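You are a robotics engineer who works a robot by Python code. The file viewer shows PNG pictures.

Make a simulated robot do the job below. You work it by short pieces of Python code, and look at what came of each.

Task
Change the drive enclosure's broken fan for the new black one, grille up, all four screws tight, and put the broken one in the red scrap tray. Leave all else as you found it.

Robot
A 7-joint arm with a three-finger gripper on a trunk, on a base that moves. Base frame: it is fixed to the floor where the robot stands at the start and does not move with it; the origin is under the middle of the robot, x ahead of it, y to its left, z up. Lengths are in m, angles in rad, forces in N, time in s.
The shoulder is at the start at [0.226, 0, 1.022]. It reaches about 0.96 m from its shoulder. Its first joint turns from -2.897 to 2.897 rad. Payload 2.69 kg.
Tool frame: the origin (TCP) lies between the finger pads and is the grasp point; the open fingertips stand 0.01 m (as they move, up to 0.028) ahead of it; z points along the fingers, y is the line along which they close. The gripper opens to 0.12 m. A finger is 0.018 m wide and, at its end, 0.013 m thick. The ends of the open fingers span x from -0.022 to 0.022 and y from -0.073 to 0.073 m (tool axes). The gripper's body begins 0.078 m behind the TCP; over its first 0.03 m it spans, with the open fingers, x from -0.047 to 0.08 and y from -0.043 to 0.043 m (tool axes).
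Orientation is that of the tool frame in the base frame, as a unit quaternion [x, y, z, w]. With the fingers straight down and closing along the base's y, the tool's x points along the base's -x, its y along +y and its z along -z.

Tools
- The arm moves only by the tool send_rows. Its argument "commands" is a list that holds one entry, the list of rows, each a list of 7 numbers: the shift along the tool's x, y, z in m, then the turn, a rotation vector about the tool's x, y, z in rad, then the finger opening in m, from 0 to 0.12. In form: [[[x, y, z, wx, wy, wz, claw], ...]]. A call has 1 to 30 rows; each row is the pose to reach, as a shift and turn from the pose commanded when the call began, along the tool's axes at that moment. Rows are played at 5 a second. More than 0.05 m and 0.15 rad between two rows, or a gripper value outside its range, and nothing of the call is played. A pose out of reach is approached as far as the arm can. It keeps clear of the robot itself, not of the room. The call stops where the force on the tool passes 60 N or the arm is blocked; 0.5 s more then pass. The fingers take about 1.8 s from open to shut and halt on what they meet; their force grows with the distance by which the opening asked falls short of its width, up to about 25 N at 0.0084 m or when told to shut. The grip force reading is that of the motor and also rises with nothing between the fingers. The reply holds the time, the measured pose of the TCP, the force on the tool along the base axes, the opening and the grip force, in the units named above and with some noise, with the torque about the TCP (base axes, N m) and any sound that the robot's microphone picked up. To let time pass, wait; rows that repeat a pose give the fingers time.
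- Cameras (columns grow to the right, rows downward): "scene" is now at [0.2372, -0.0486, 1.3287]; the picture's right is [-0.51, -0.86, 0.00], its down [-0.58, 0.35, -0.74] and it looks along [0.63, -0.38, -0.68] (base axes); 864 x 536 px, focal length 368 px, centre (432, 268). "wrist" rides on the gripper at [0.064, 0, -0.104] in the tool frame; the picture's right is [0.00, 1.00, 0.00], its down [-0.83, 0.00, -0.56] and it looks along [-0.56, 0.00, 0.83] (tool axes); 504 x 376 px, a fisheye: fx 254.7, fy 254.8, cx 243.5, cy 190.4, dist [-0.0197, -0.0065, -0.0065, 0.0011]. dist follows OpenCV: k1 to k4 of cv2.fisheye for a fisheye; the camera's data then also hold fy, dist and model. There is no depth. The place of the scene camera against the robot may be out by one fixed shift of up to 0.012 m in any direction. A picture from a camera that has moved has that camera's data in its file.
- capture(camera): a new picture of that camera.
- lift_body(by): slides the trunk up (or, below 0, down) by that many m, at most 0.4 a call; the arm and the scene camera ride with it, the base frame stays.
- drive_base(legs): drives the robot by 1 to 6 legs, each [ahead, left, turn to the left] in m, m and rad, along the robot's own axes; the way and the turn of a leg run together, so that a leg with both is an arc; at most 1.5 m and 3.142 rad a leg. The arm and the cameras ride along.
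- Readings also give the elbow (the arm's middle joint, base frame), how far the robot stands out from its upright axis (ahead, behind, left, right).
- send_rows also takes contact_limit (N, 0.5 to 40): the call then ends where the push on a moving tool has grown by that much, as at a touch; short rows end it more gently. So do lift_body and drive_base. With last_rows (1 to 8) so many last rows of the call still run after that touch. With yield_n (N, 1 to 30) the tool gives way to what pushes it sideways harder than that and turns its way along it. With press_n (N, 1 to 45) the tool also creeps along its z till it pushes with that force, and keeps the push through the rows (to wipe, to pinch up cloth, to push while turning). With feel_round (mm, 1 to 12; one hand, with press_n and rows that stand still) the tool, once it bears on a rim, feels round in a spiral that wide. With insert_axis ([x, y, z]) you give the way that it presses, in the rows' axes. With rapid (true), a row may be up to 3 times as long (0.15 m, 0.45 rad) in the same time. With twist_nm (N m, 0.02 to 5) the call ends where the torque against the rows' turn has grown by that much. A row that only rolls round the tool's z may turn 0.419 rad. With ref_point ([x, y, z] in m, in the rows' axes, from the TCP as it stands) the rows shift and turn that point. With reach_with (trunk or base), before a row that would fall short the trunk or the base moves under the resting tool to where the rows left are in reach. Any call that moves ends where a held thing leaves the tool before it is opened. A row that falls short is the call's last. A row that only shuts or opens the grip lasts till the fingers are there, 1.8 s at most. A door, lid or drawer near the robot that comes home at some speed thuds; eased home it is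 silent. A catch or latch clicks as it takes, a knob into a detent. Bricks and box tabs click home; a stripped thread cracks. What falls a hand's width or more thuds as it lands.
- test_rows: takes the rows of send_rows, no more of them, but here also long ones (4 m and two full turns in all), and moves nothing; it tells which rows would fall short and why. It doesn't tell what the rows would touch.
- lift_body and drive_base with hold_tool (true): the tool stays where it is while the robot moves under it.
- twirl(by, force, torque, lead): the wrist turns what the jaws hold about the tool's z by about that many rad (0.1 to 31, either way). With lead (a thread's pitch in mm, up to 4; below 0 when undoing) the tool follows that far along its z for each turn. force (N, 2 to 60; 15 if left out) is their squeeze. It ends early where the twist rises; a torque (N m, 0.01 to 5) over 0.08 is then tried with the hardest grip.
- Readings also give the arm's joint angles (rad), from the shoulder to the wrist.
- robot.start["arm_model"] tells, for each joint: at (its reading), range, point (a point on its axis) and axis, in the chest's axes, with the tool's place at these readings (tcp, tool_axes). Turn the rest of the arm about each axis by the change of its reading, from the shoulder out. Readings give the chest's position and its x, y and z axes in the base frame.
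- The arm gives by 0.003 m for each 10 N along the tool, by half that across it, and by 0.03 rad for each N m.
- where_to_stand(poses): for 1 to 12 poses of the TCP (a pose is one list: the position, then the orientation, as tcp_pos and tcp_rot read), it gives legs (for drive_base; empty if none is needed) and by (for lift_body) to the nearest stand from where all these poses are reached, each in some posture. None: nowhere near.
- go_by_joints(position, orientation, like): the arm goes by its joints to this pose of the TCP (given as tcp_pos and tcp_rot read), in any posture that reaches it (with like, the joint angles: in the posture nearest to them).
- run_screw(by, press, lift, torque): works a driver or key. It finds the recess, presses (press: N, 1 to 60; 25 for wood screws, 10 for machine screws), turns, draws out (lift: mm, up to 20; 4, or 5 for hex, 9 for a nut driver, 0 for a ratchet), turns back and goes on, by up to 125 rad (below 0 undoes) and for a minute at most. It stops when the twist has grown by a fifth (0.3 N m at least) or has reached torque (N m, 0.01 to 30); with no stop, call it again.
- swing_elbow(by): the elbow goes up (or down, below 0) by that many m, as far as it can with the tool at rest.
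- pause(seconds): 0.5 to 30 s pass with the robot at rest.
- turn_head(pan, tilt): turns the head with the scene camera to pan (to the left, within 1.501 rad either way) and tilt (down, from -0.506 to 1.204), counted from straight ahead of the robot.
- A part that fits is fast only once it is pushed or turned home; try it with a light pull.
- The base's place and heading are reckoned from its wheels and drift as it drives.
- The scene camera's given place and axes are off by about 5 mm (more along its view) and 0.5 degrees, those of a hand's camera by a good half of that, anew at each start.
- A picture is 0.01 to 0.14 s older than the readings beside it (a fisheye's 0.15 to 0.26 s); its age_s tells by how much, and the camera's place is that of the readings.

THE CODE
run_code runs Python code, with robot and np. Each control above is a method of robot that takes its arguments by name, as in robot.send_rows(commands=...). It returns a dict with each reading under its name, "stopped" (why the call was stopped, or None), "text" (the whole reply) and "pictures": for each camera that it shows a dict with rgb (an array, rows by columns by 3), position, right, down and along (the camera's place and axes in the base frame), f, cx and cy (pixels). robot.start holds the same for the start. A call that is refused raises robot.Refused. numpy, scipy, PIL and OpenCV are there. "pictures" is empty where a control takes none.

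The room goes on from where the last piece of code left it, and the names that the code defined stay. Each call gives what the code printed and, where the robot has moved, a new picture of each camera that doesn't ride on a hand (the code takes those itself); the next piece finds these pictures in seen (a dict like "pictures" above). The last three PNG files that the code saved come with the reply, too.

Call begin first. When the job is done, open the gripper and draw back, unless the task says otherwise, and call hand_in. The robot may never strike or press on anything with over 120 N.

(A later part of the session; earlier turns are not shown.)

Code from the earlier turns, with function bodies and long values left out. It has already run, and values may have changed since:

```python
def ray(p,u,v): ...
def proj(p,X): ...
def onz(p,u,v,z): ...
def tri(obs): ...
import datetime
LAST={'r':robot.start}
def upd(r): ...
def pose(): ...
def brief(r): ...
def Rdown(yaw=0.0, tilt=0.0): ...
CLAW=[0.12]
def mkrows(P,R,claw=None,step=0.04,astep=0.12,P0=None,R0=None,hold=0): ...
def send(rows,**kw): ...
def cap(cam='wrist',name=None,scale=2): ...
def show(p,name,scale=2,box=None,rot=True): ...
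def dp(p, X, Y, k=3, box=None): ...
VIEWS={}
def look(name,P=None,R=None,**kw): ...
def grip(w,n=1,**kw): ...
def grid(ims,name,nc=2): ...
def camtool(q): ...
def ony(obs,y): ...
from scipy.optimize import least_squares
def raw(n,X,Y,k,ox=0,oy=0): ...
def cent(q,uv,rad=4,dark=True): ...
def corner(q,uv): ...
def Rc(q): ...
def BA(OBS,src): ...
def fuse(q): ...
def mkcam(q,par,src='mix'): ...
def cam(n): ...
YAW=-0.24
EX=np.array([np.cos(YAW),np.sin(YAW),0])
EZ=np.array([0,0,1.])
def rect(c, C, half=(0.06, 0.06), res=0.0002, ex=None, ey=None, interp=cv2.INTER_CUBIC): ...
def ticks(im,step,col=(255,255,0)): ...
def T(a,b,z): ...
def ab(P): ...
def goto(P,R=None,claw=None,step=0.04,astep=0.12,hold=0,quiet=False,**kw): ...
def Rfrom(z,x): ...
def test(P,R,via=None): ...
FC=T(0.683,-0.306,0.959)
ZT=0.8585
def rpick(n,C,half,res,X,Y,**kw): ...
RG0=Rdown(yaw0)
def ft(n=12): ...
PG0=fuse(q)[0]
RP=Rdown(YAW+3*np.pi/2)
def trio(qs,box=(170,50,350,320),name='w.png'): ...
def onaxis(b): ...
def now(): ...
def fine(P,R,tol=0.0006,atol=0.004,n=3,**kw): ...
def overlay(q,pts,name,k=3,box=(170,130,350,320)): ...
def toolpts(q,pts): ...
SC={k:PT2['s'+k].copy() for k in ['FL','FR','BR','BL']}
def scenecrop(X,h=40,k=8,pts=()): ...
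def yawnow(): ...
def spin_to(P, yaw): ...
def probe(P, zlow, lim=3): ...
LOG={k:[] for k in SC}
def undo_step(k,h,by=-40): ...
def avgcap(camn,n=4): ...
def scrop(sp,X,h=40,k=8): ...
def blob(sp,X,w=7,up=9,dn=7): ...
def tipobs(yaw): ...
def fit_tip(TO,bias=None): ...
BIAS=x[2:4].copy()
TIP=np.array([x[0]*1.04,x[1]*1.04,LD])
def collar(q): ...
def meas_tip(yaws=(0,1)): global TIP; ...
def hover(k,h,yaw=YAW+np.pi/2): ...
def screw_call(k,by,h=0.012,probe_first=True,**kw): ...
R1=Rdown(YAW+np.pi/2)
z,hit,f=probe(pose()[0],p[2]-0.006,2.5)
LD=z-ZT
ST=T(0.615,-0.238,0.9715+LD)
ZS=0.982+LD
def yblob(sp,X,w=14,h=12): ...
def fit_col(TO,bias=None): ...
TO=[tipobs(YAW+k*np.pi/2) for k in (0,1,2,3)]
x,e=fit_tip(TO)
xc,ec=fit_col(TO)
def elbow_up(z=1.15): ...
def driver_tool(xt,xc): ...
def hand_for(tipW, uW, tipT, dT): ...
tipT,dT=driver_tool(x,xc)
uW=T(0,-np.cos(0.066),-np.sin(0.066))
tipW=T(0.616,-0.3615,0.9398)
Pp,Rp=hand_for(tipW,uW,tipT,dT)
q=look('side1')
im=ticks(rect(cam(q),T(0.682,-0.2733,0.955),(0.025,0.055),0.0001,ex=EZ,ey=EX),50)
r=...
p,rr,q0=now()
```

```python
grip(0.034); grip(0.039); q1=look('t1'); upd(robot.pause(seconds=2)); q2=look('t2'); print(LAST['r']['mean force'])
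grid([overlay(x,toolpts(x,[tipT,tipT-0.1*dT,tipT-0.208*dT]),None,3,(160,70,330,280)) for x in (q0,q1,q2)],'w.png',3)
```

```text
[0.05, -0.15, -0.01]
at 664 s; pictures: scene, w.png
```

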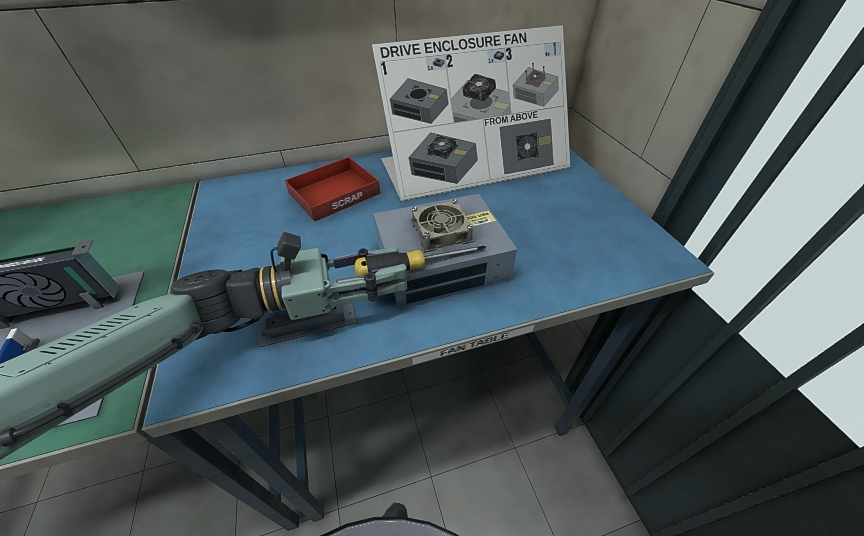

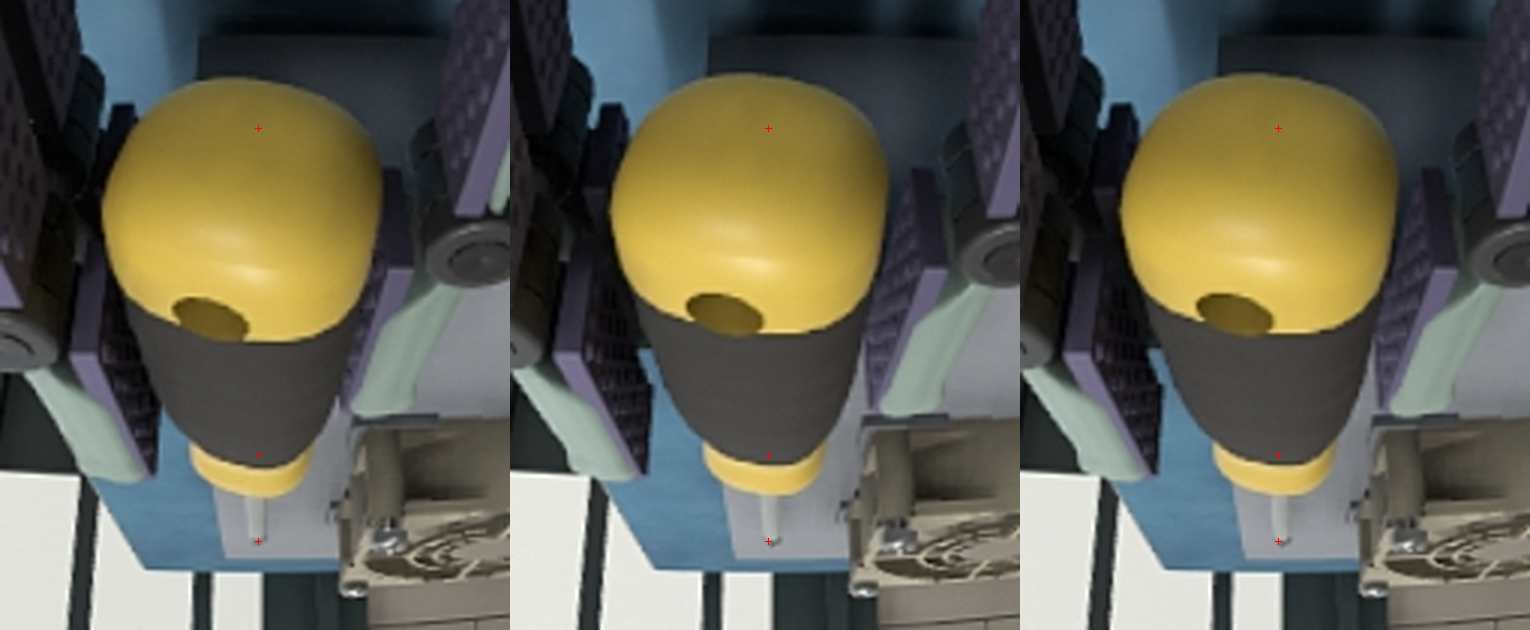

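```python
grip(0.046)
p,rr,q=now()
tipW=T(0.6168,-0.3622,0.9400); buttW=T(0.6155,-0.1546,0.9535); uW=(tipW-buttW)/np.linalg.norm(tipW-buttW)
Rg=Rfrom(uW,EZ); Pg=tipW-0.168*uW
goto(Pg,Rg,step=0.002,astep=0.015,contact_limit=3,quiet=True)
q1=fine(Pg,Rg,contact_limit=3); print(ab(fuse(q1)[0]),ab(Pg))
grip(0.037); r=grip(0.0,2); print(r['opening'],r['mean force'])
q2=look('hg2')
goto(Pg+[0,0,0.035],Rg,step=0.005,hold=1,quiet=True); q3=look('ha2')
grid([overlay(x,toolpts(x,[[0,0,z] for z in [-0.04,0.068,0.168]]),None,3,(160,70,330,280)) for x in (q1,q2,q3)],'w.png',3)
```

```text
[ 0.6157 -0.1948  0.9513] [ 0.6158 -0.1946  0.9509]
0.0323 [0.09, 0.35, -0.23]
at 671 s; pictures: scene, w.png
```

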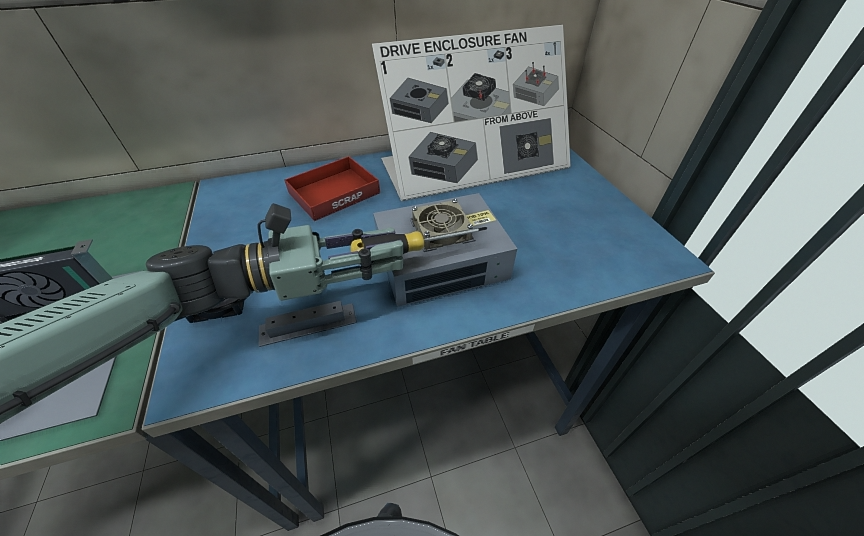

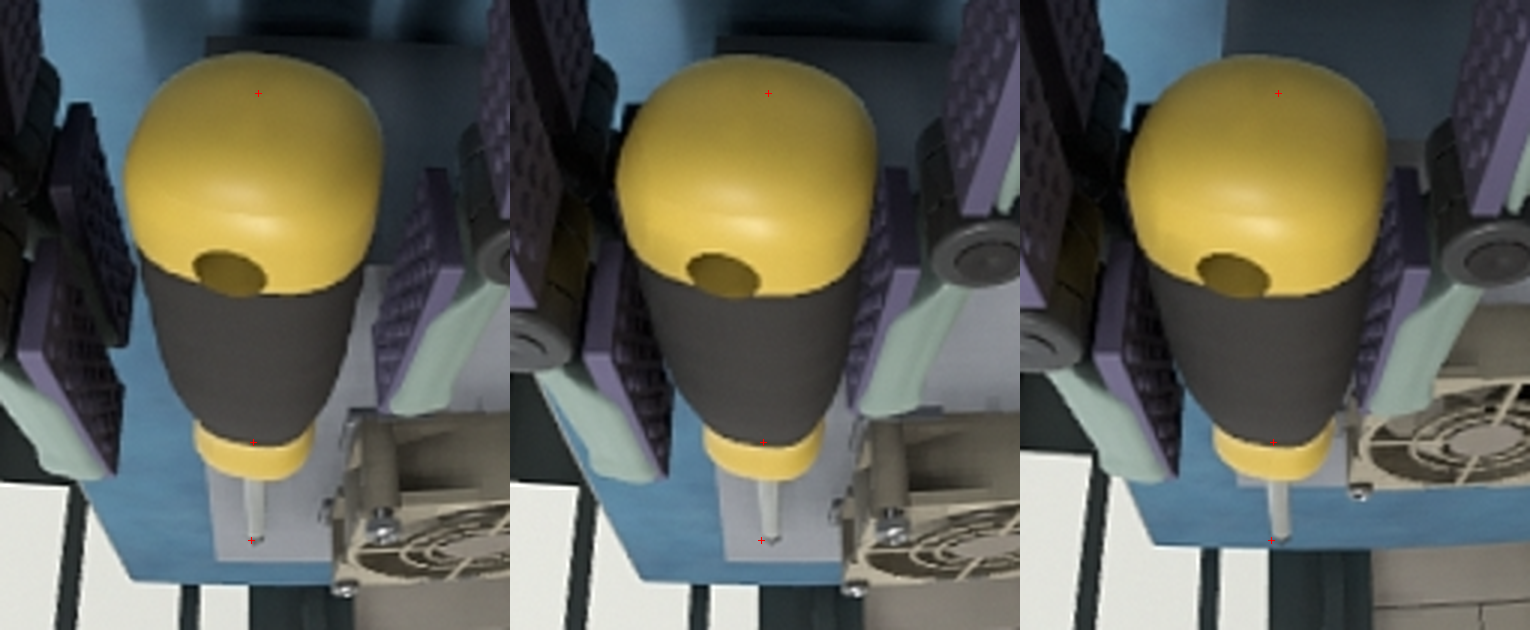

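```python
goto(T(0.62,-0.16,1.12),Rg,step=0.02,quiet=True)
goto(T(0.64,-0.14,1.15),R1,step=0.02,astep=0.08,quiet=True)
LD=0.168
goto(T(0.70,-0.12,ZT+LD+0.008),R1,step=0.02,hold=1,quiet=True)
z,hit,f=probe(pose()[0],ZT+LD-0.008,2.0); print('table touch',z-ZT,hit,f); LD=z-ZT
goto(T(0.68,-0.12,1.15),R1,step=0.02,quiet=True)
ST=T(0.615,-0.238,0.9715+LD); ZS=0.982+LD
goto(np.array([ST[0],ST[1],ZS]),R1,quiet=True); elbow_up(1.24)
def meas_tip(yaws=(0,1)):
    global TIP,COL
    p=pose()[0]
    if p[2]<ZS-0.001: send(mkrows([p[0],p[1],ZS],pose()[1],step=0.004))
    spin_to(np.array([ST[0],ST[1],ZS]),yawnow()+1e-3)
    TO=[tipobs(YAW+k*np.pi/2) for k in yaws]
    x,e=fit_tip(TO,BIAS); xc,ec=fit_col(TO,2.1); TIP,dT=driver_tool(x,xc); COL=xc[:2]
    g=TIP-dT*TIP[2]/dT[2]
    print('  tip',TIP[:2]*1000,'at grip',g[:2]*1000,'dv %.2f'%x[3],'res %.2f'%np.abs(e).max(),'blob',[round(o['m']) for o in TO],'open',LAST['r']['opening'])
    send(mkrows([ST[0],ST[1],ZS],pose()[1],step=0.004))
    return g
BIAS=np.array([2.17,0])
g=meas_tip()
r=screw_call('FR',-40,h=0.010); g=meas_tip()
q=look('x')
grid([overlay(q,toolpts(q,[TIP]),None,3,(160,70,330,280)),scrop(avgcap('scene'),FC,40,8)],'w.png')
```

```text
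table touch 0.16814829785068097 True [-0.25, -0.42, -0.78]
elbow [0.4479 0.0531 1.2446] [-0.759, 2.14, 1.114, 1.639, 0.939, 1.908, 0.435]
  tip [-0.2514 -2.4212] at grip [-1.0519  0.6782] dv -1.26 res 0.08 blob [23, 20] open 0.0323
FR touch 0.4 | ['turned: -15.149'] | tip end [0.839  1.6591 5.84  ] open 0.0323 t 768.0
  tip [-0.6174 -2.169 ] at grip [-1.1208  0.3614] dv -1.08 res 0.00 blob [22, 23] open 0.0323
at 784 s; pictures: scene, w.png
```

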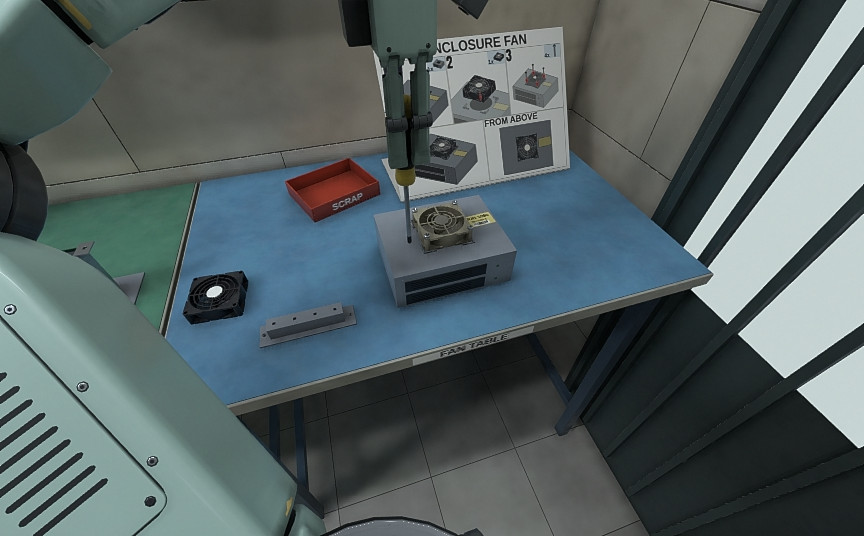

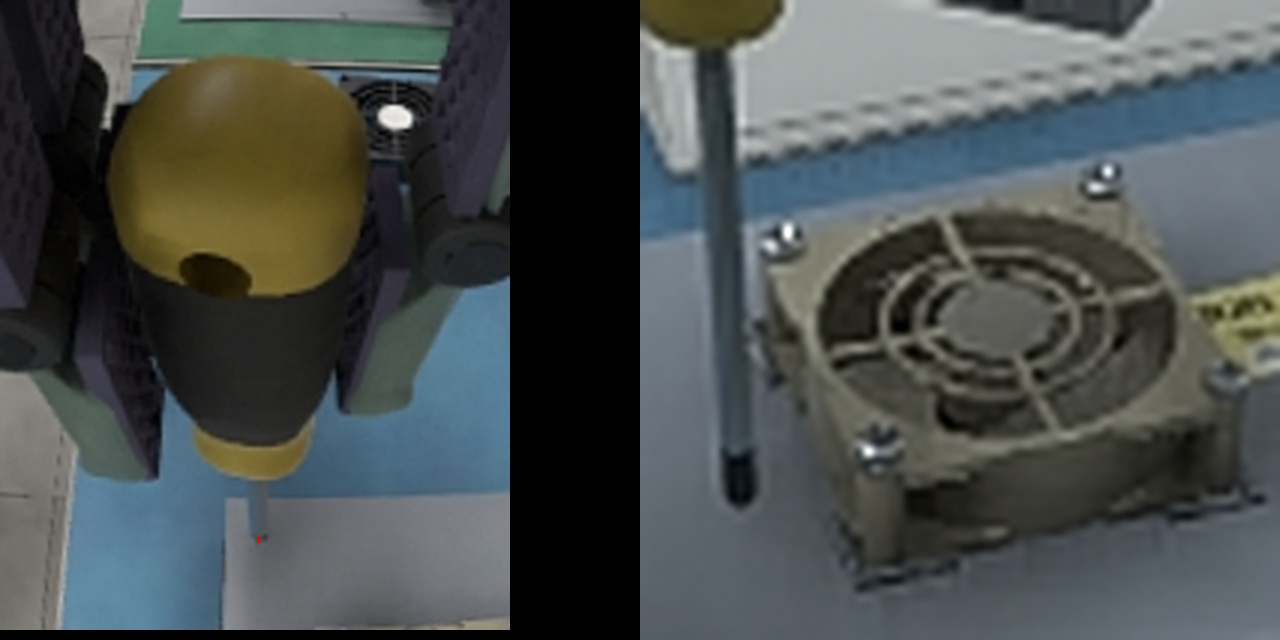

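```python
def okgrip(g): return abs(g[0])<0.0035 and np.hypot(*TIP[:2])<0.007
for k in ['BR','BL']:
    r=screw_call(k,-40,h=0.010); g=meas_tip()
    if r['stopped'] or not okgrip(g): break
q=look('x')
grid([overlay(q,toolpts(q,[TIP]),None,3,(160,70,330,280)),scrop(avgcap('scene'),FC,40,8)],'w.png')
```

```text
BR touch 1.0 | ['turned: -16.947'] | tip end [0.4285 0.317  5.0607] open 0.0323 t 863.0
  tip [-1.3859 -2.1247] at grip [-1.5205  0.2327] dv -1.02 res 0.21 blob [23, 23] open 0.0323
BL touch 2.7 | ['turned: -8.43'] | tip end [0.5299 0.0778 4.9725] open 0.0323 t 952.9
  tip [-0.925  -1.2506] at grip [-0.8366  0.8534] dv -1.17 res 0.02 blob [23, 21] open 0.0323
at 970 s; pictures: scene, w.png
```

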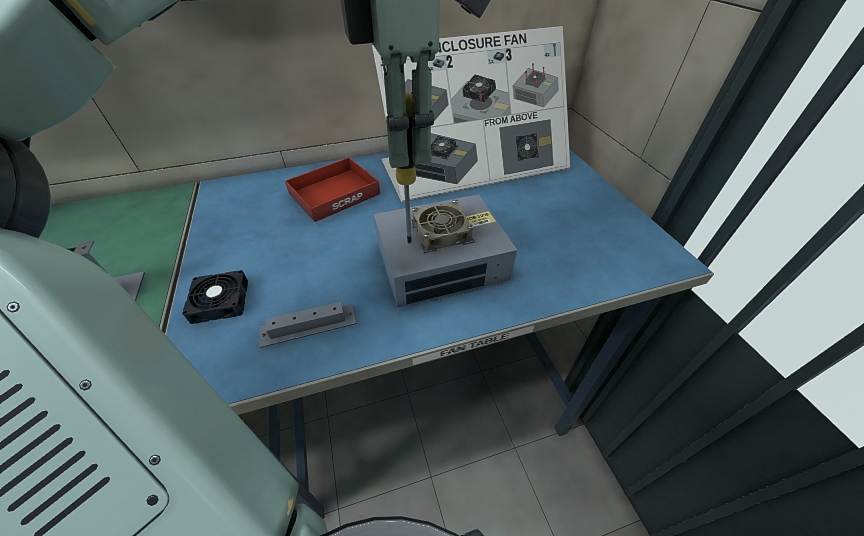

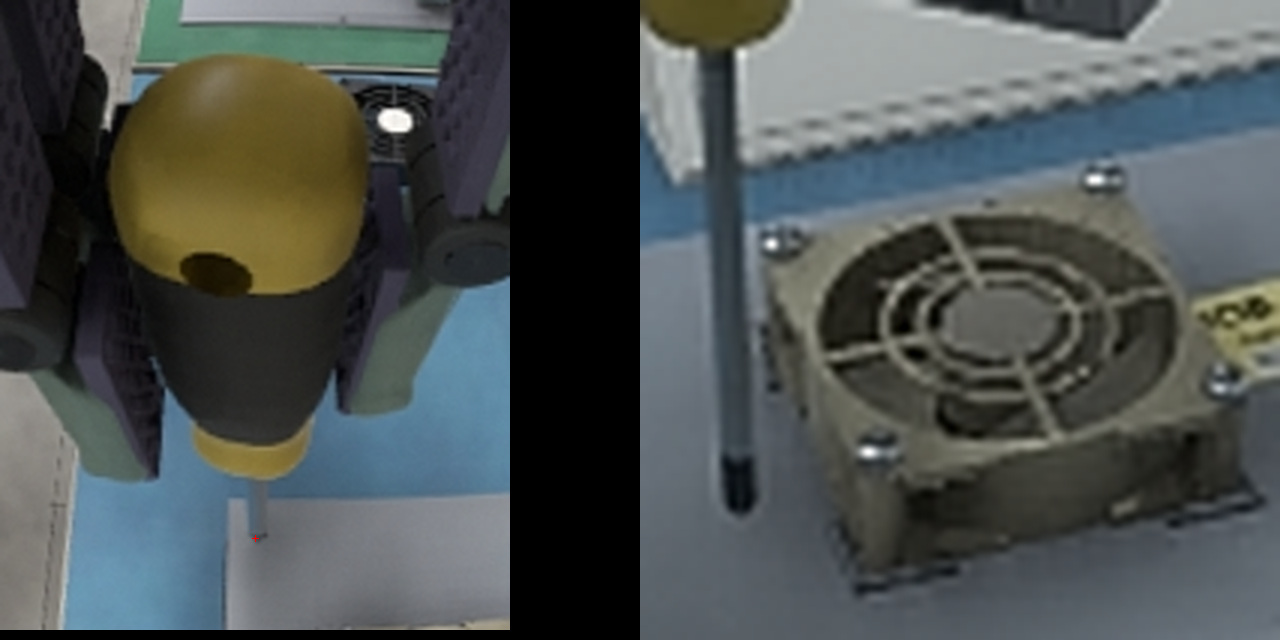

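```python
for k in ['BL','FR','BR']:
    r=screw_call(k,-14 if k!='BL' else -20,h=0.011); g=meas_tip()
    if r['stopped'] or not okgrip(g): break
print(LOG)
```

```text
BL touch 1.1 | ['turned: -4.939'] | tip end [1.0407 0.7588 5.2899] open 0.0323 t 1036.2
  tip [-0.9784 -2.2951] at grip [-1.4685 -0.0067] dv -1.02 res 0.15 blob [20, 23] open 0.0323
FR touch 1.4 | ['turned: -6.685'] | tip end [-0.0438 -0.0089  5.8642] open 0.0323 t 1127.3
  tip [-0.4521 -2.7183] at grip [-1.5374 -0.233 ] dv -0.60 res 0.01 blob [20, 24] open 0.0323
BR touch 2.5 | ['turned: -8.43'] | tip end [-0.5496  1.4131  6.4288] open 0.0317 t 1213.8
  tip [-0.6188 -1.5779] at grip [-1.6883  0.5033] dv -1.26 res 0.08 blob [20, 22] open 0.0317
{'FL': [(np.float64(0.004883112081028762), 0.0, np.float64(0.006494633932687233)), (np.float64(0.003454148715664629), -9.355, np.float64(0.0030074659642649326)), (np.float64(0.004026789324543256), -0.314, np.float64(0.002194293576131656))], 'FR': [(np.float64(0.0003660363087523155), -15.149, np.float64(0.00584001442725246)), (np.float64(0.0014158059181632598), -6.685, np.float64(0.005864165315441983))], 'BR': [(np.float64(0.001021762143694871), -16.947, np.float64(0.005060713897191538)), (np.float64(0.0025275254783775347), -8.43, np.float64(0.006428847478696764))], 'BL': [(np.float64(0.002670774966542111), -8.43, np.float64(0.0049724688396457495)), (np.float64(0.0010668591177244169), -4.939, np.float64(0.005289919982462976))]}
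at 1230 s; pictures: scene
```

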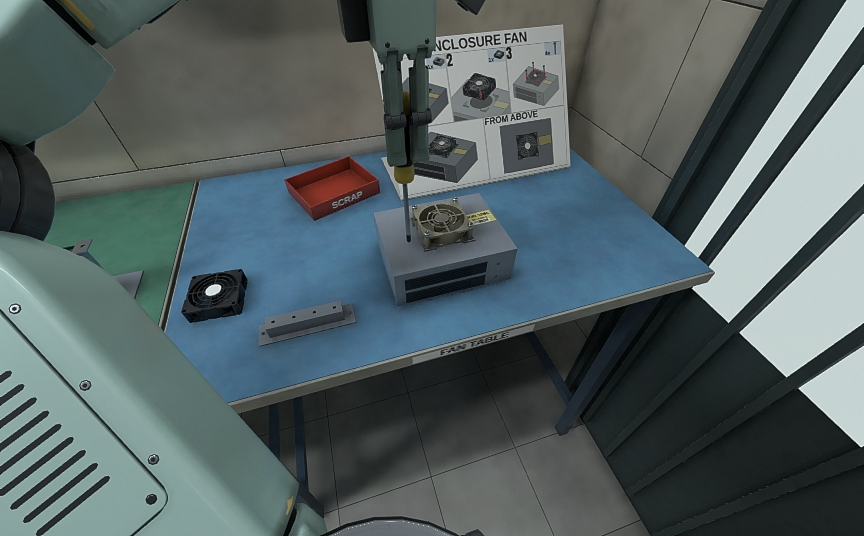

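```python
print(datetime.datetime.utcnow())
for k in ['FL','FL']:
    r=screw_call(k,-20,h=0.013); g=meas_tip()
    if r['stopped'] or not okgrip(g): break
q=hover('FL',0.013); z,hit,f=probe(fuse(q)[0],SC['FL'][2]+LD-0.004); print(z-LD-SC['FL'][2]); hover('FL',0.016)
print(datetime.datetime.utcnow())
```

```text
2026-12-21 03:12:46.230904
FL touch 3.0 | ['turned: -0.454', 'stopped: the driver slides in the grip'] | tip end [-0.2863 -0.3676 -1.0989] open 0.0324 t 1266.2
  tip [-0.6945 -2.1953] at grip [0.0709 0.6137] dv -1.33 res 0.33 blob [17, 16] open 0.0324
-1.8327751000413173e-05
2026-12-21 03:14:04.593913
at 1294 s; pictures: scene
```

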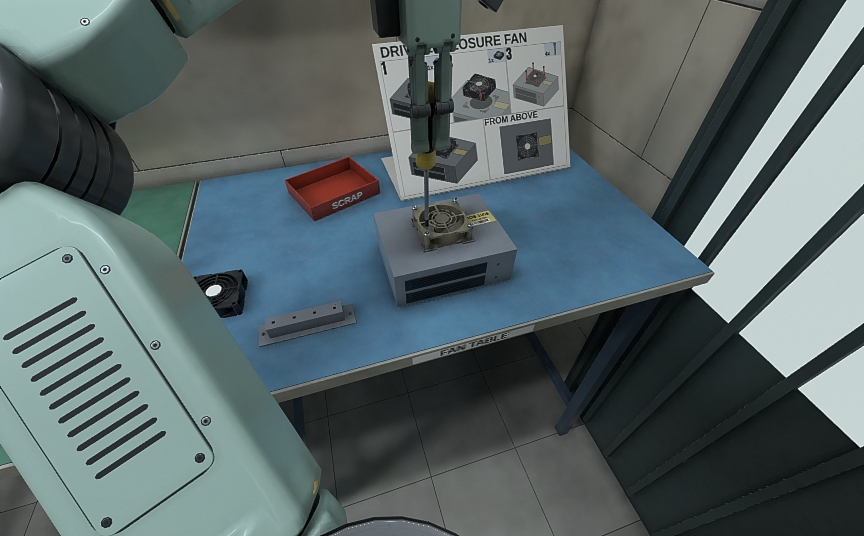

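```python
goto(np.array([ST[0],ST[1],ZS+0.003]),R1,quiet=True)
q=look('x'); sp=avgcap('scene',6)
grid([overlay(q,toolpts(q,[TIP]),None,3,(160,70,330,280)),scrop(sp,FC,40,8)],'w.png')
goto(T(0.68,-0.12,1.15),R1,step=0.02,quiet=True)
goto(T(0.70,-0.12,ZT+LD+0.006),R1,step=0.02,hold=1,quiet=True)
z,hit,f=probe(pose()[0],ZT+LD-0.008,2.0); print('table touch',z-ZT,hit,f)
goto(T(0.68,-0.12,1.15),R1,step=0.02,quiet=True)
```

```text
time:1296.8 | tcp_pos:[0.6337, -0.2749, 1.1472] | tcp_rot:[-0.616, 0.788, -0.002, 0.0] | force:[-0.1, 0.5, -1.2] | moment:[-0.01, 0.0, -0.04] | opening:0.0324 | grasp_force:24.7 | joint angles:[-0.876, 2.039, 1.119, 1.466, 1.103, 2.016, 0.756] | elbow:[0.4469, -0.0122, 1.2085] | stopped:None
   >> joints allow a turn about the tool's z of: [2.094, -3.84]
   miss 0.0047 0.006
table touch 0.16621029253597208 True [0.32, -0.41, -0.12]
at 1305 s; pictures: scene, w.png
```

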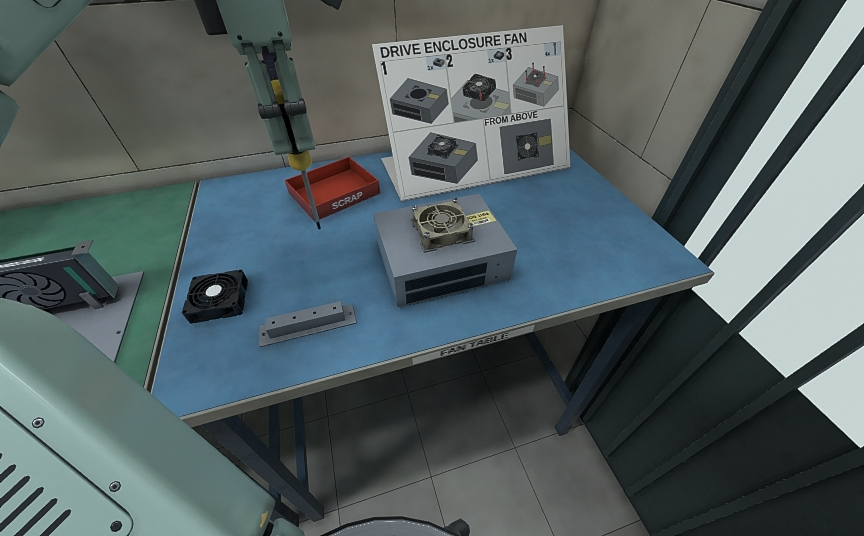

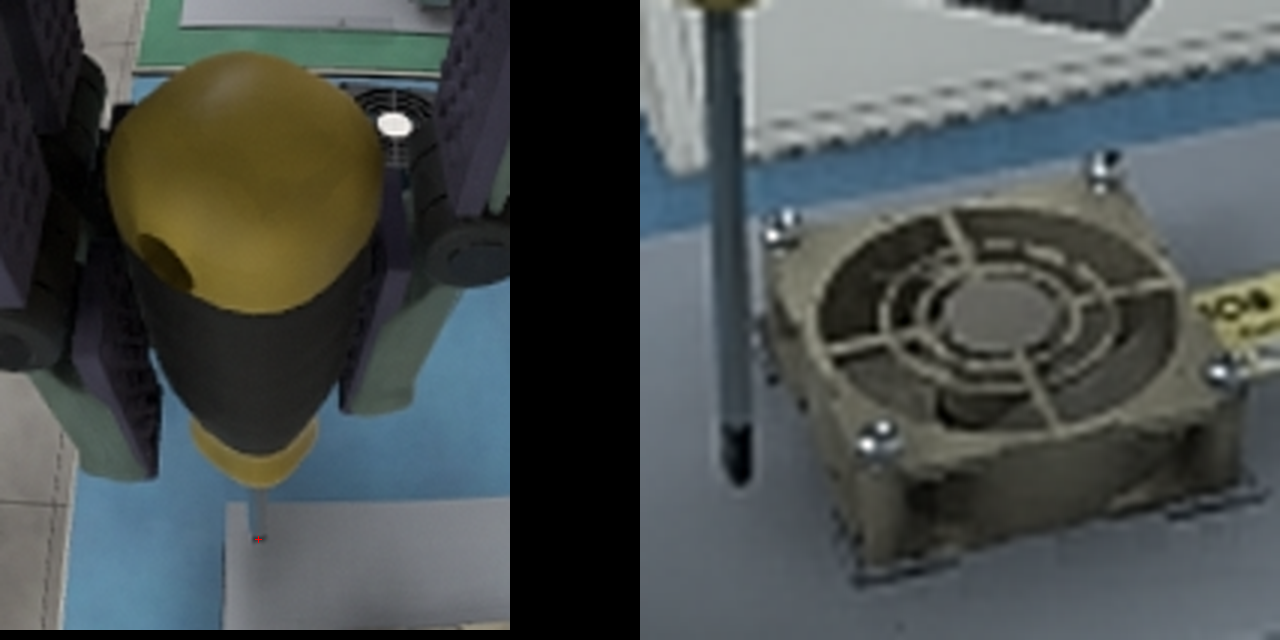

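```python
LD=0.1662; ST=T(0.615,-0.238,0.9715+LD); ZS=0.982+LD
goto(np.array([ST[0],ST[1],ZS]),R1,quiet=True); elbow_up(1.25)
g=meas_tip()
for k in ['BR']:
    r=screw_call(k,-12,h=0.012,torque=0.2); g=meas_tip()
```

```text
elbow [0.4519 0.0498 1.2407] [-0.745, 2.129, 1.11, 1.627, 0.939, 1.929, 0.426]
  tip [ 0.6299 -0.7417] at grip [0.358 1.67 ] dv -0.70 res 0.11 blob [15, 18] open 0.0324
BR touch 2.0 | ['turned: 0.0', 'stopped: the twist has grown'] | tip end [-0.2065 -1.1369  0.3442] open 0.0322 t 1345.8
  tip [-1.6534 -2.2588] at grip [0.1936 0.5235] dv -1.06 res 0.09 blob [17, 15] open 0.0322
at 1358 s; pictures: scene
```

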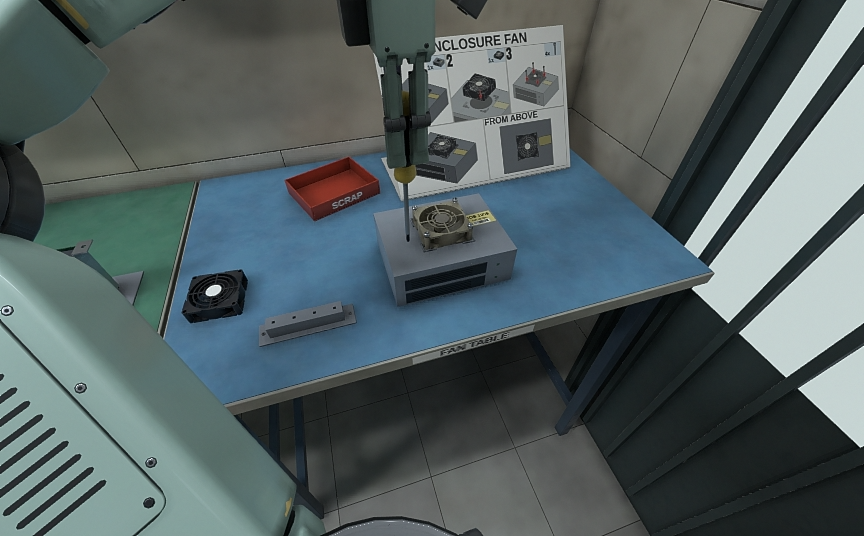

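```python
for k in ['FR','BL']:
    r=screw_call(k,-14,h=0.012,torque=0.2); g=meas_tip()
    if not okgrip(g): break
```

```text
FR touch 2.0 | ['turned: -10.42', 'stopped: it comes no further out'] | tip end [-0.4307 -0.8349  5.8638] open 0.0322 t 1417.5
  tip [-0.4311 -2.3984] at grip [0.5708 0.8654] dv -0.94 res 0.02 blob [19, 17] open 0.0322
BL touch 3.0 | ['turned: -8.447'] | tip end [ 0.6617 -0.5355  5.7313] open 0.0322 t 1503.6
  tip [ 0.5109 -2.1579] at grip [1.0121 1.0711] dv -1.24 res 0.09 blob [15, 17] open 0.0322
at 1520 s; pictures: scene
```

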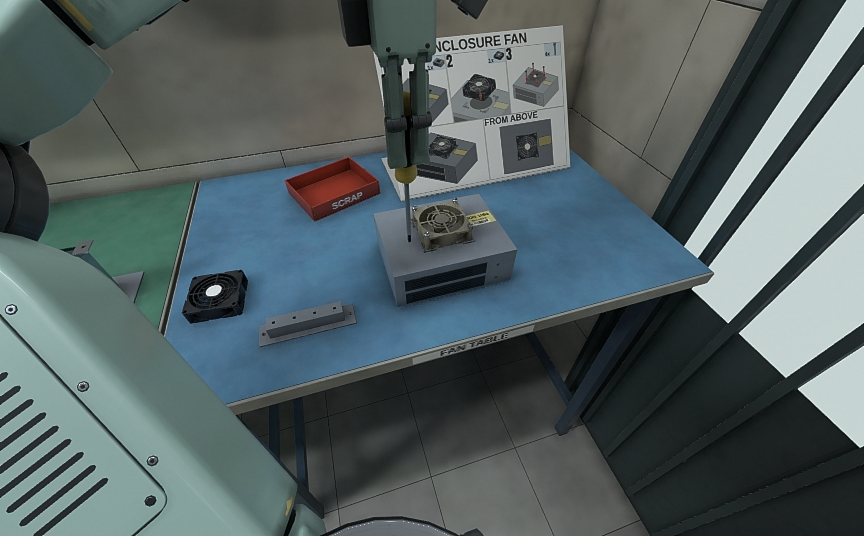

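```python
for i in range(2):
    r=screw_call('BL',-14,h=0.012,torque=0.2); g=meas_tip()
    if r['stopped'] or not okgrip(g): break
```

```text
BL touch 2.0 | ['turned: -13.631'] | tip end [-0.2089 -0.1871  4.4989] open 0.0322 t 1588.9
  tip [ 1.5324 -1.9608] at grip [0.6693 0.2399] dv -0.90 res 0.15 blob [15, 20] open 0.0322
BL touch 0.7 | ['turned: 0.0', 'stopped: the twist has grown'] | tip end [ 0.8962 -0.1636 -0.3969] open 0.0311 t 1635.2
  tip [ 1.7512 -1.4857] at grip [2.4733 1.2886] dv -1.66 res 0.01 blob [14, 15] open 0.0311
at 1649 s; pictures: scene
```

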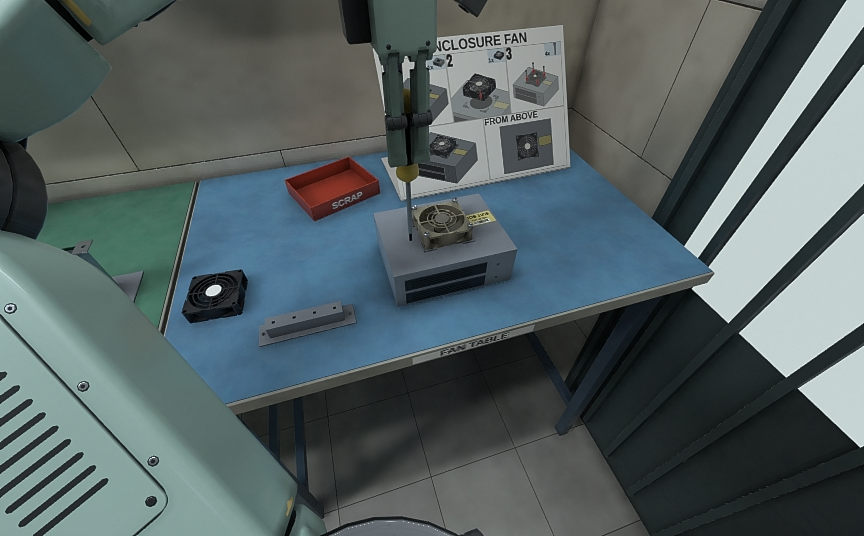

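```python
def lay_on_strip():
    d=np.array([TIP[0]-COL[0]*1.0,TIP[1]-COL[1],0.113]); d/=np.linalg.norm(d)
    uW=T(0,-np.cos(0.066),-np.sin(0.066)); tipW=T(0.617,-0.3615,0.9402)
    Pp,Rp=hand_for(tipW,uW,TIP,d); print(ab(Pp))
    goto(T(0.62,-0.17,1.15),R1,quiet=True)
    goto(T(0.62,-0.17,1.12),Rp,astep=0.08,quiet=True); elbow_up()
    goto(Pp+[0,0,0.035],Rp,step=0.015,quiet=True); elbow_up(1.11)
    q=fine(Pp+[0,0,0.025],Rp); q=look('side2'); q['rgb']=avgcap('wrist')['rgb']
    r=goto(Pp+[0,0,0.004],Rp,step=0.002,contact_limit=2.5,quiet=True)
    if not r['stopped']:
        fine(Pp+[0,0,0.004],Rp,contact_limit=2.5)
        r=goto(Pp-[0,0,0.003],Rp,step=0.0007,contact_limit=2.5,quiet=True)
    print(ft(3)); p,rr,q0=now(); print(ab(p),'tip',ab(p+rr.apply(TIP)))
    return q,q0,Pp,Rp
LD=0.165; TIP[2]=LD
q,q0,Pp,Rp=lay_on_strip()
grid([ticks(rect(cam(q),T(0.682,b,0.958),(0.015,0.055),0.0001,ex=EZ,ey=EX),50) for b in (-0.2733,-0.3446)],'w2.png',1)
```

```text
[ 0.6183 -0.1967  0.9486]
elbow [0.2966 0.208  1.1524] [-1.44, 1.892, 1.522, 1.93, -0.281, 1.086, 1.613]
elbow [0.3244 0.2133 1.1068] [-1.358, 1.784, 1.819, 2.019, -0.239, 0.97, 1.908]
time:1666.5 | tcp_pos:[0.5556, -0.3377, 0.9608] | tcp_rot:[-0.444, 0.578, -0.418, -0.542] | force:[0.4, -0.5, -1.2] | moment:[0.07, -0.02, 0.03] | opening:0.0311 | grasp_force:24.1 | joint angles:[-1.339, 1.745, 1.859, 2.0, -0.202, 0.967, 1.934] | elbow:[0.369, 0.1279, 1.0913] | stopped:stopped in row 10: the force on the tool changed by as much as was asked; the commanded pose now lies on the row's line, as far along as the tool got
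   >> joints allow a turn about the tool's z of: [2.094, -5.411]
   miss 0.0084 0.004
(array([ 0.09  ,  0.1367, -0.8233]), array([ 0.0533, -0.01  ,  0.    ]))
[ 0.6192 -0.1968  0.9608] tip [ 0.6175 -0.3616  0.9524]
at 1669 s; pictures: scene, w2.png
```

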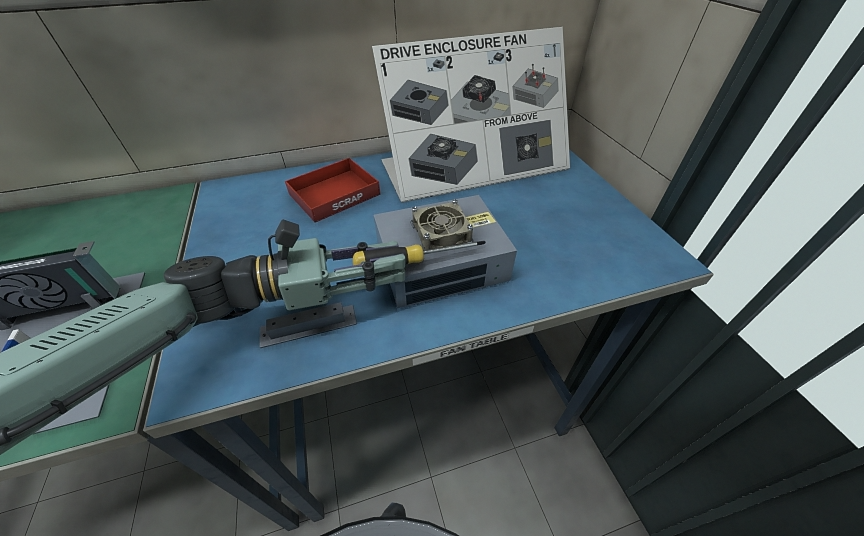

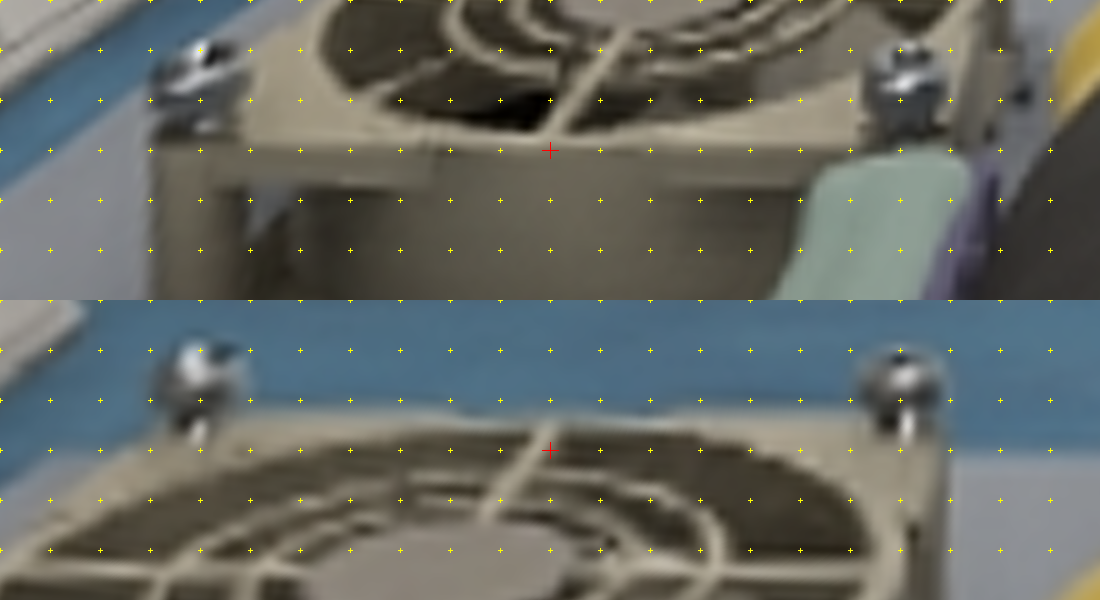

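```python
Pp2=Pp-0.003*EX
fine(Pp2+[0,0,0.014],Rp)
r=goto(Pp2+[0,0,0.004],Rp,step=0.0015,contact_limit=2.5,quiet=True)
if not r['stopped']:
    fine(Pp2+[0,0,0.004],Rp,contact_limit=2.5)
    r=goto(Pp2-[0,0,0.003],Rp,step=0.0007,contact_limit=2.5,quiet=True)
print(ft(3)); p,rr,q0=now(); print(ab(p),'tip',ab(p+rr.apply(TIP)))
```

```text
time:1680.6 | tcp_pos:[0.5512, -0.3369, 0.9508] | tcp_rot:[-0.445, 0.577, -0.418, -0.544] | force:[-0.4, 0.6, -1.1] | moment:[0.04, 0.0, 0.0] | opening:0.0311 | grasp_force:24.9 | joint angles:[-1.346, 1.721, 1.869, 2.007, -0.178, 0.962, 1.936] | elbow:[0.3688, 0.1317, 1.0818] | stopped:stopped in row 7: the force on the tool changed by as much as was asked; the commanded pose now lies on the row's line, as far along as the tool got
   >> joints allow a turn about the tool's z of: [2.094, -5.411]
   miss 0.0052 0.002
(array([ 0.1833,  0.1367, -0.9733]), array([ 0.0367, -0.01  , -0.0167]))
[ 0.6165 -0.196   0.9513] tip [ 0.6145 -0.3608  0.9434]
at 1683 s; pictures: scene
```

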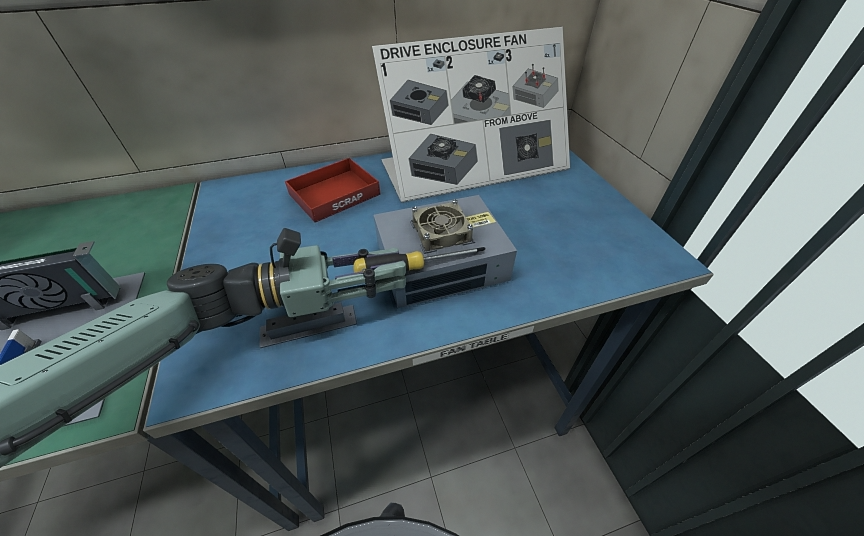

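```python
def nudge(d,claw=None,hold=3,**kw):
    dd=pose()[1].inv().apply(d); w=CLAW[0] if claw is None else claw
    return send([[*map(float,dd),0,0,0,float(w)]]*(1+hold),**kw)
for i in range(8):
    r=nudge([0,0,-0.0007]); print(ab(pose()[0]),r['mean force'],r['moment'])
    if r['mean force'][2]>0.3: break
q0=look('t0')
```

```text
[ 0.6148 -0.1969  0.9518] [-0.04, 0.13, -0.86] [0.06, 0.0, 0.0]
[ 0.6149 -0.1953  0.9497] [0.16, -0.05, -0.83] [0.06, 0.0, -0.03]
[ 0.6148 -0.1952  0.9498] [-0.22, -0.36, -0.81] [0.07, -0.01, 0.03]
[ 0.6148 -0.1952  0.9495] [0.08, 0.0, 2.31] [-0.04, 0.0, 0.01]
at 1687 s; pictures: scene
```

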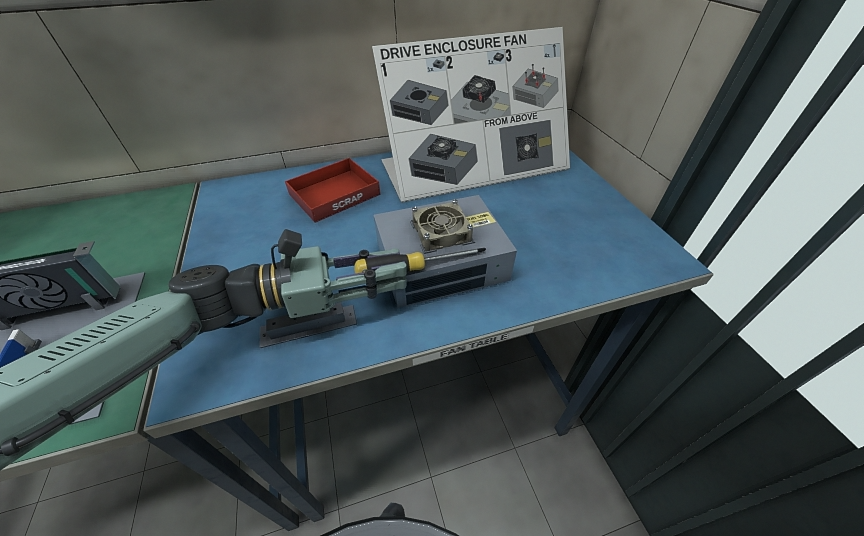

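```python
nudge([0,0,0.0004],hold=1)
grip(0.033); grip(0.037); q1=look('t1'); grip(0.042); upd(robot.pause(seconds=2)); q2=look('t2'); print(LAST['r']['mean force'])
grid([overlay(x,toolpts(x,[TIP]),None,3,(160,70,330,280)) for x in (q0,q1,q2)],'w.png',3)
```

```text
[0.27, 0.05, 0.12]
at 1692 s; pictures: scene, w.png
```

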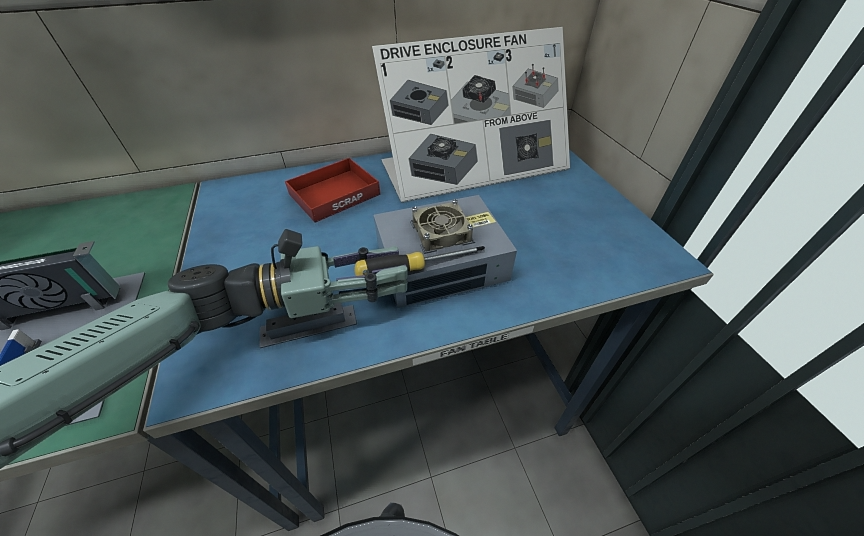

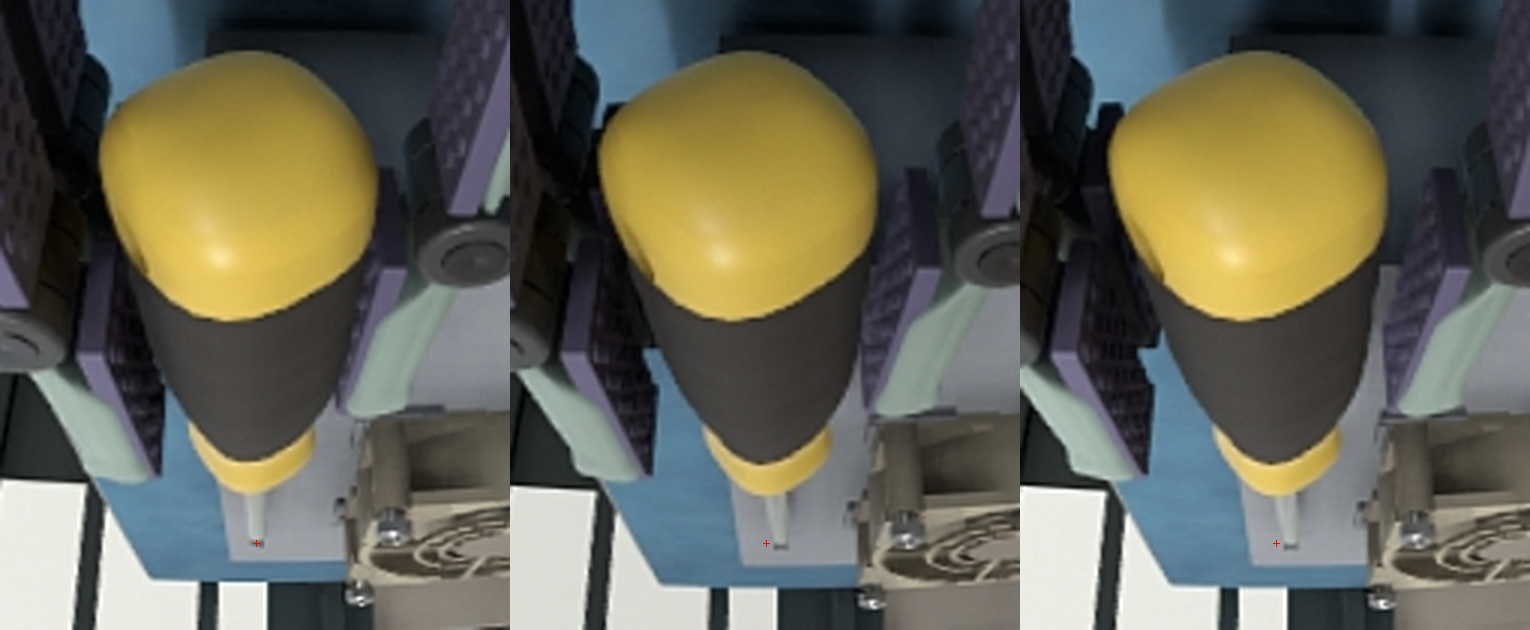

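```python
def leave_strip():
    grip(0.062); p,rr=pose()
    goto(p+[0,0,0.05],rr,step=0.008,quiet=True,contact_limit=3)
    goto(T(0.62,-0.16,1.09),rr,step=0.02,quiet=True)
    goto(T(0.62,-0.18,1.09),R1,astep=0.1,quiet=True); elbow_up(1.2)
    spin_to(T(0.617,-0.198,1.06),YAW+np.pi); 
    goto(T(0.617,-0.198,1.02),RP,quiet=True)
    q=fine(T(0.617,-0.198,1.02),RP,n=1)
    return q
q=leave_strip(); VIEWS['k4']=q
C=T(0.617,-0.255,0.948)
ticks(rect(cam(q),C,(0.035,0.13),0.0002),50).save('w2.png')
```

```text
elbow [0.4248 0.1056 1.214 ] [-0.927, 2.04, 1.147, 1.801, 1.0, 1.826, 0.504]
at 1710 s; pictures: scene, w2.png
```

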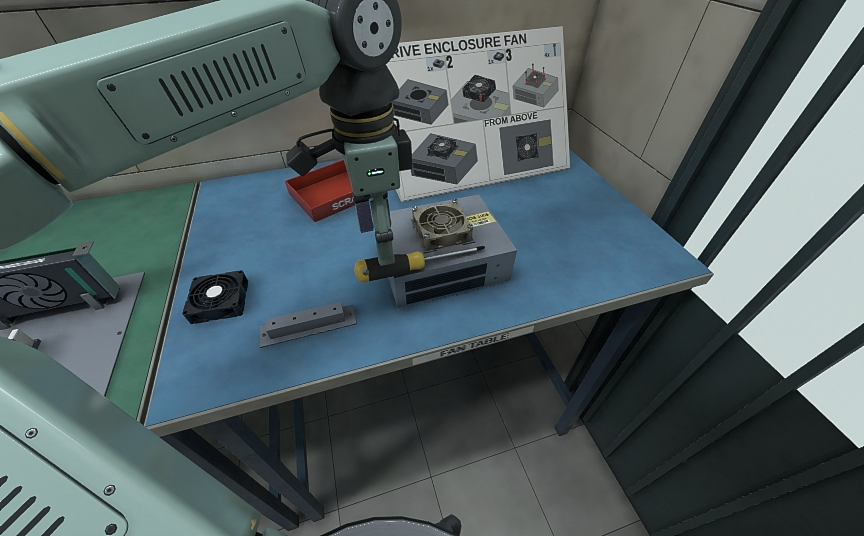

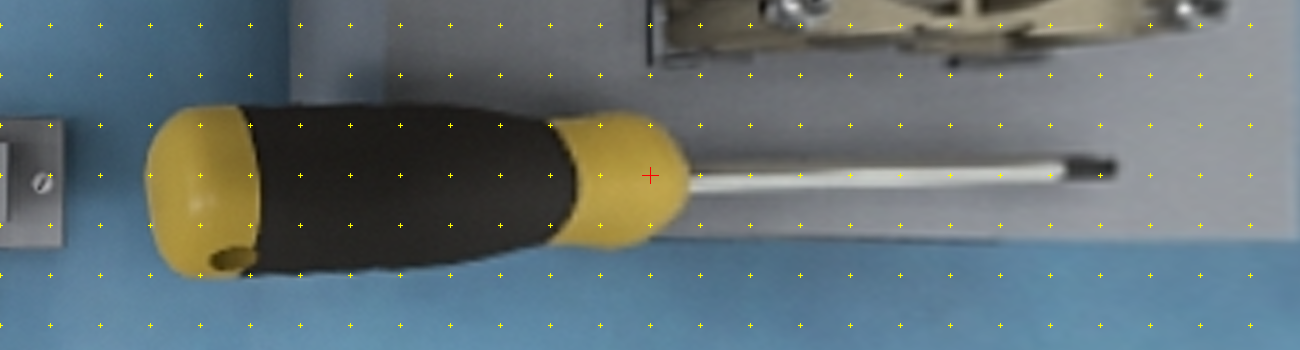

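```python
def strip_to_table(a,b,dyaw):
    Rq=Rdown(YAW+3*np.pi/2+dyaw)
    grip(0.056)
    fine(T(a,b,0.99),Rq,n=2)
    r=goto(T(a,b,0.9648),Rq,step=0.003,contact_limit=4,quiet=True,hold=1)
    grip(0.036); r=grip(0.02,2); print('grip',r['opening'],r['grasp_force'],r['mean force'])
    assert 0.028<r['opening']<0.037
    p,rr,q=now(); zg=p[2]
    goto(T(a,b,1.05),Rq,step=0.012,quiet=True)
    goto(T(0.61,-0.35,1.05),Rdown(YAW+np.pi),quiet=True)
    goto(T(0.66,-0.60,1.04),RG0,quiet=True)
    zt=zg-0.0745
    goto(np.array([PG0[0],PG0[1],zt+0.03]),RG0,step=0.02,quiet=True)
    fine(np.array([PG0[0],PG0[1],zt+0.008]),RG0,n=2)
    r=goto(np.array([PG0[0],PG0[1],zt+0.002]),RG0,step=0.001,contact_limit=2,quiet=True)
    for i in range(8):
        r=nudge([0,0,-0.0007])
        if r['mean force'][2]>-0.1: break
    print('down',ab(pose()[0]),r['mean force'])
    grip(0.034); grip(0.04); upd(robot.pause(seconds=1)); grip(0.06)
    goto(np.array([PG0[0],PG0[1],0.97]),RG0,step=0.015,quiet=True)
    q=look('dtab')
    goto(T(0.66,-0.56,1.05),RG0,quiet=True)
    return q
q=strip_to_table(0.6146,-0.199,0.027)
ticks(rect(cam(q),T(0.665,-0.55,ZT+0.016),(0.04,0.15),0.0003),33).save('w2.png')
```

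```text
grip 0.0341 24.9 [-0.09, -0.07, -0.16]
down [ 0.6656 -0.5971  0.8881] [1.36, -1.48, 2.25]
at 1744 s; pictures: scene, w2.png
```

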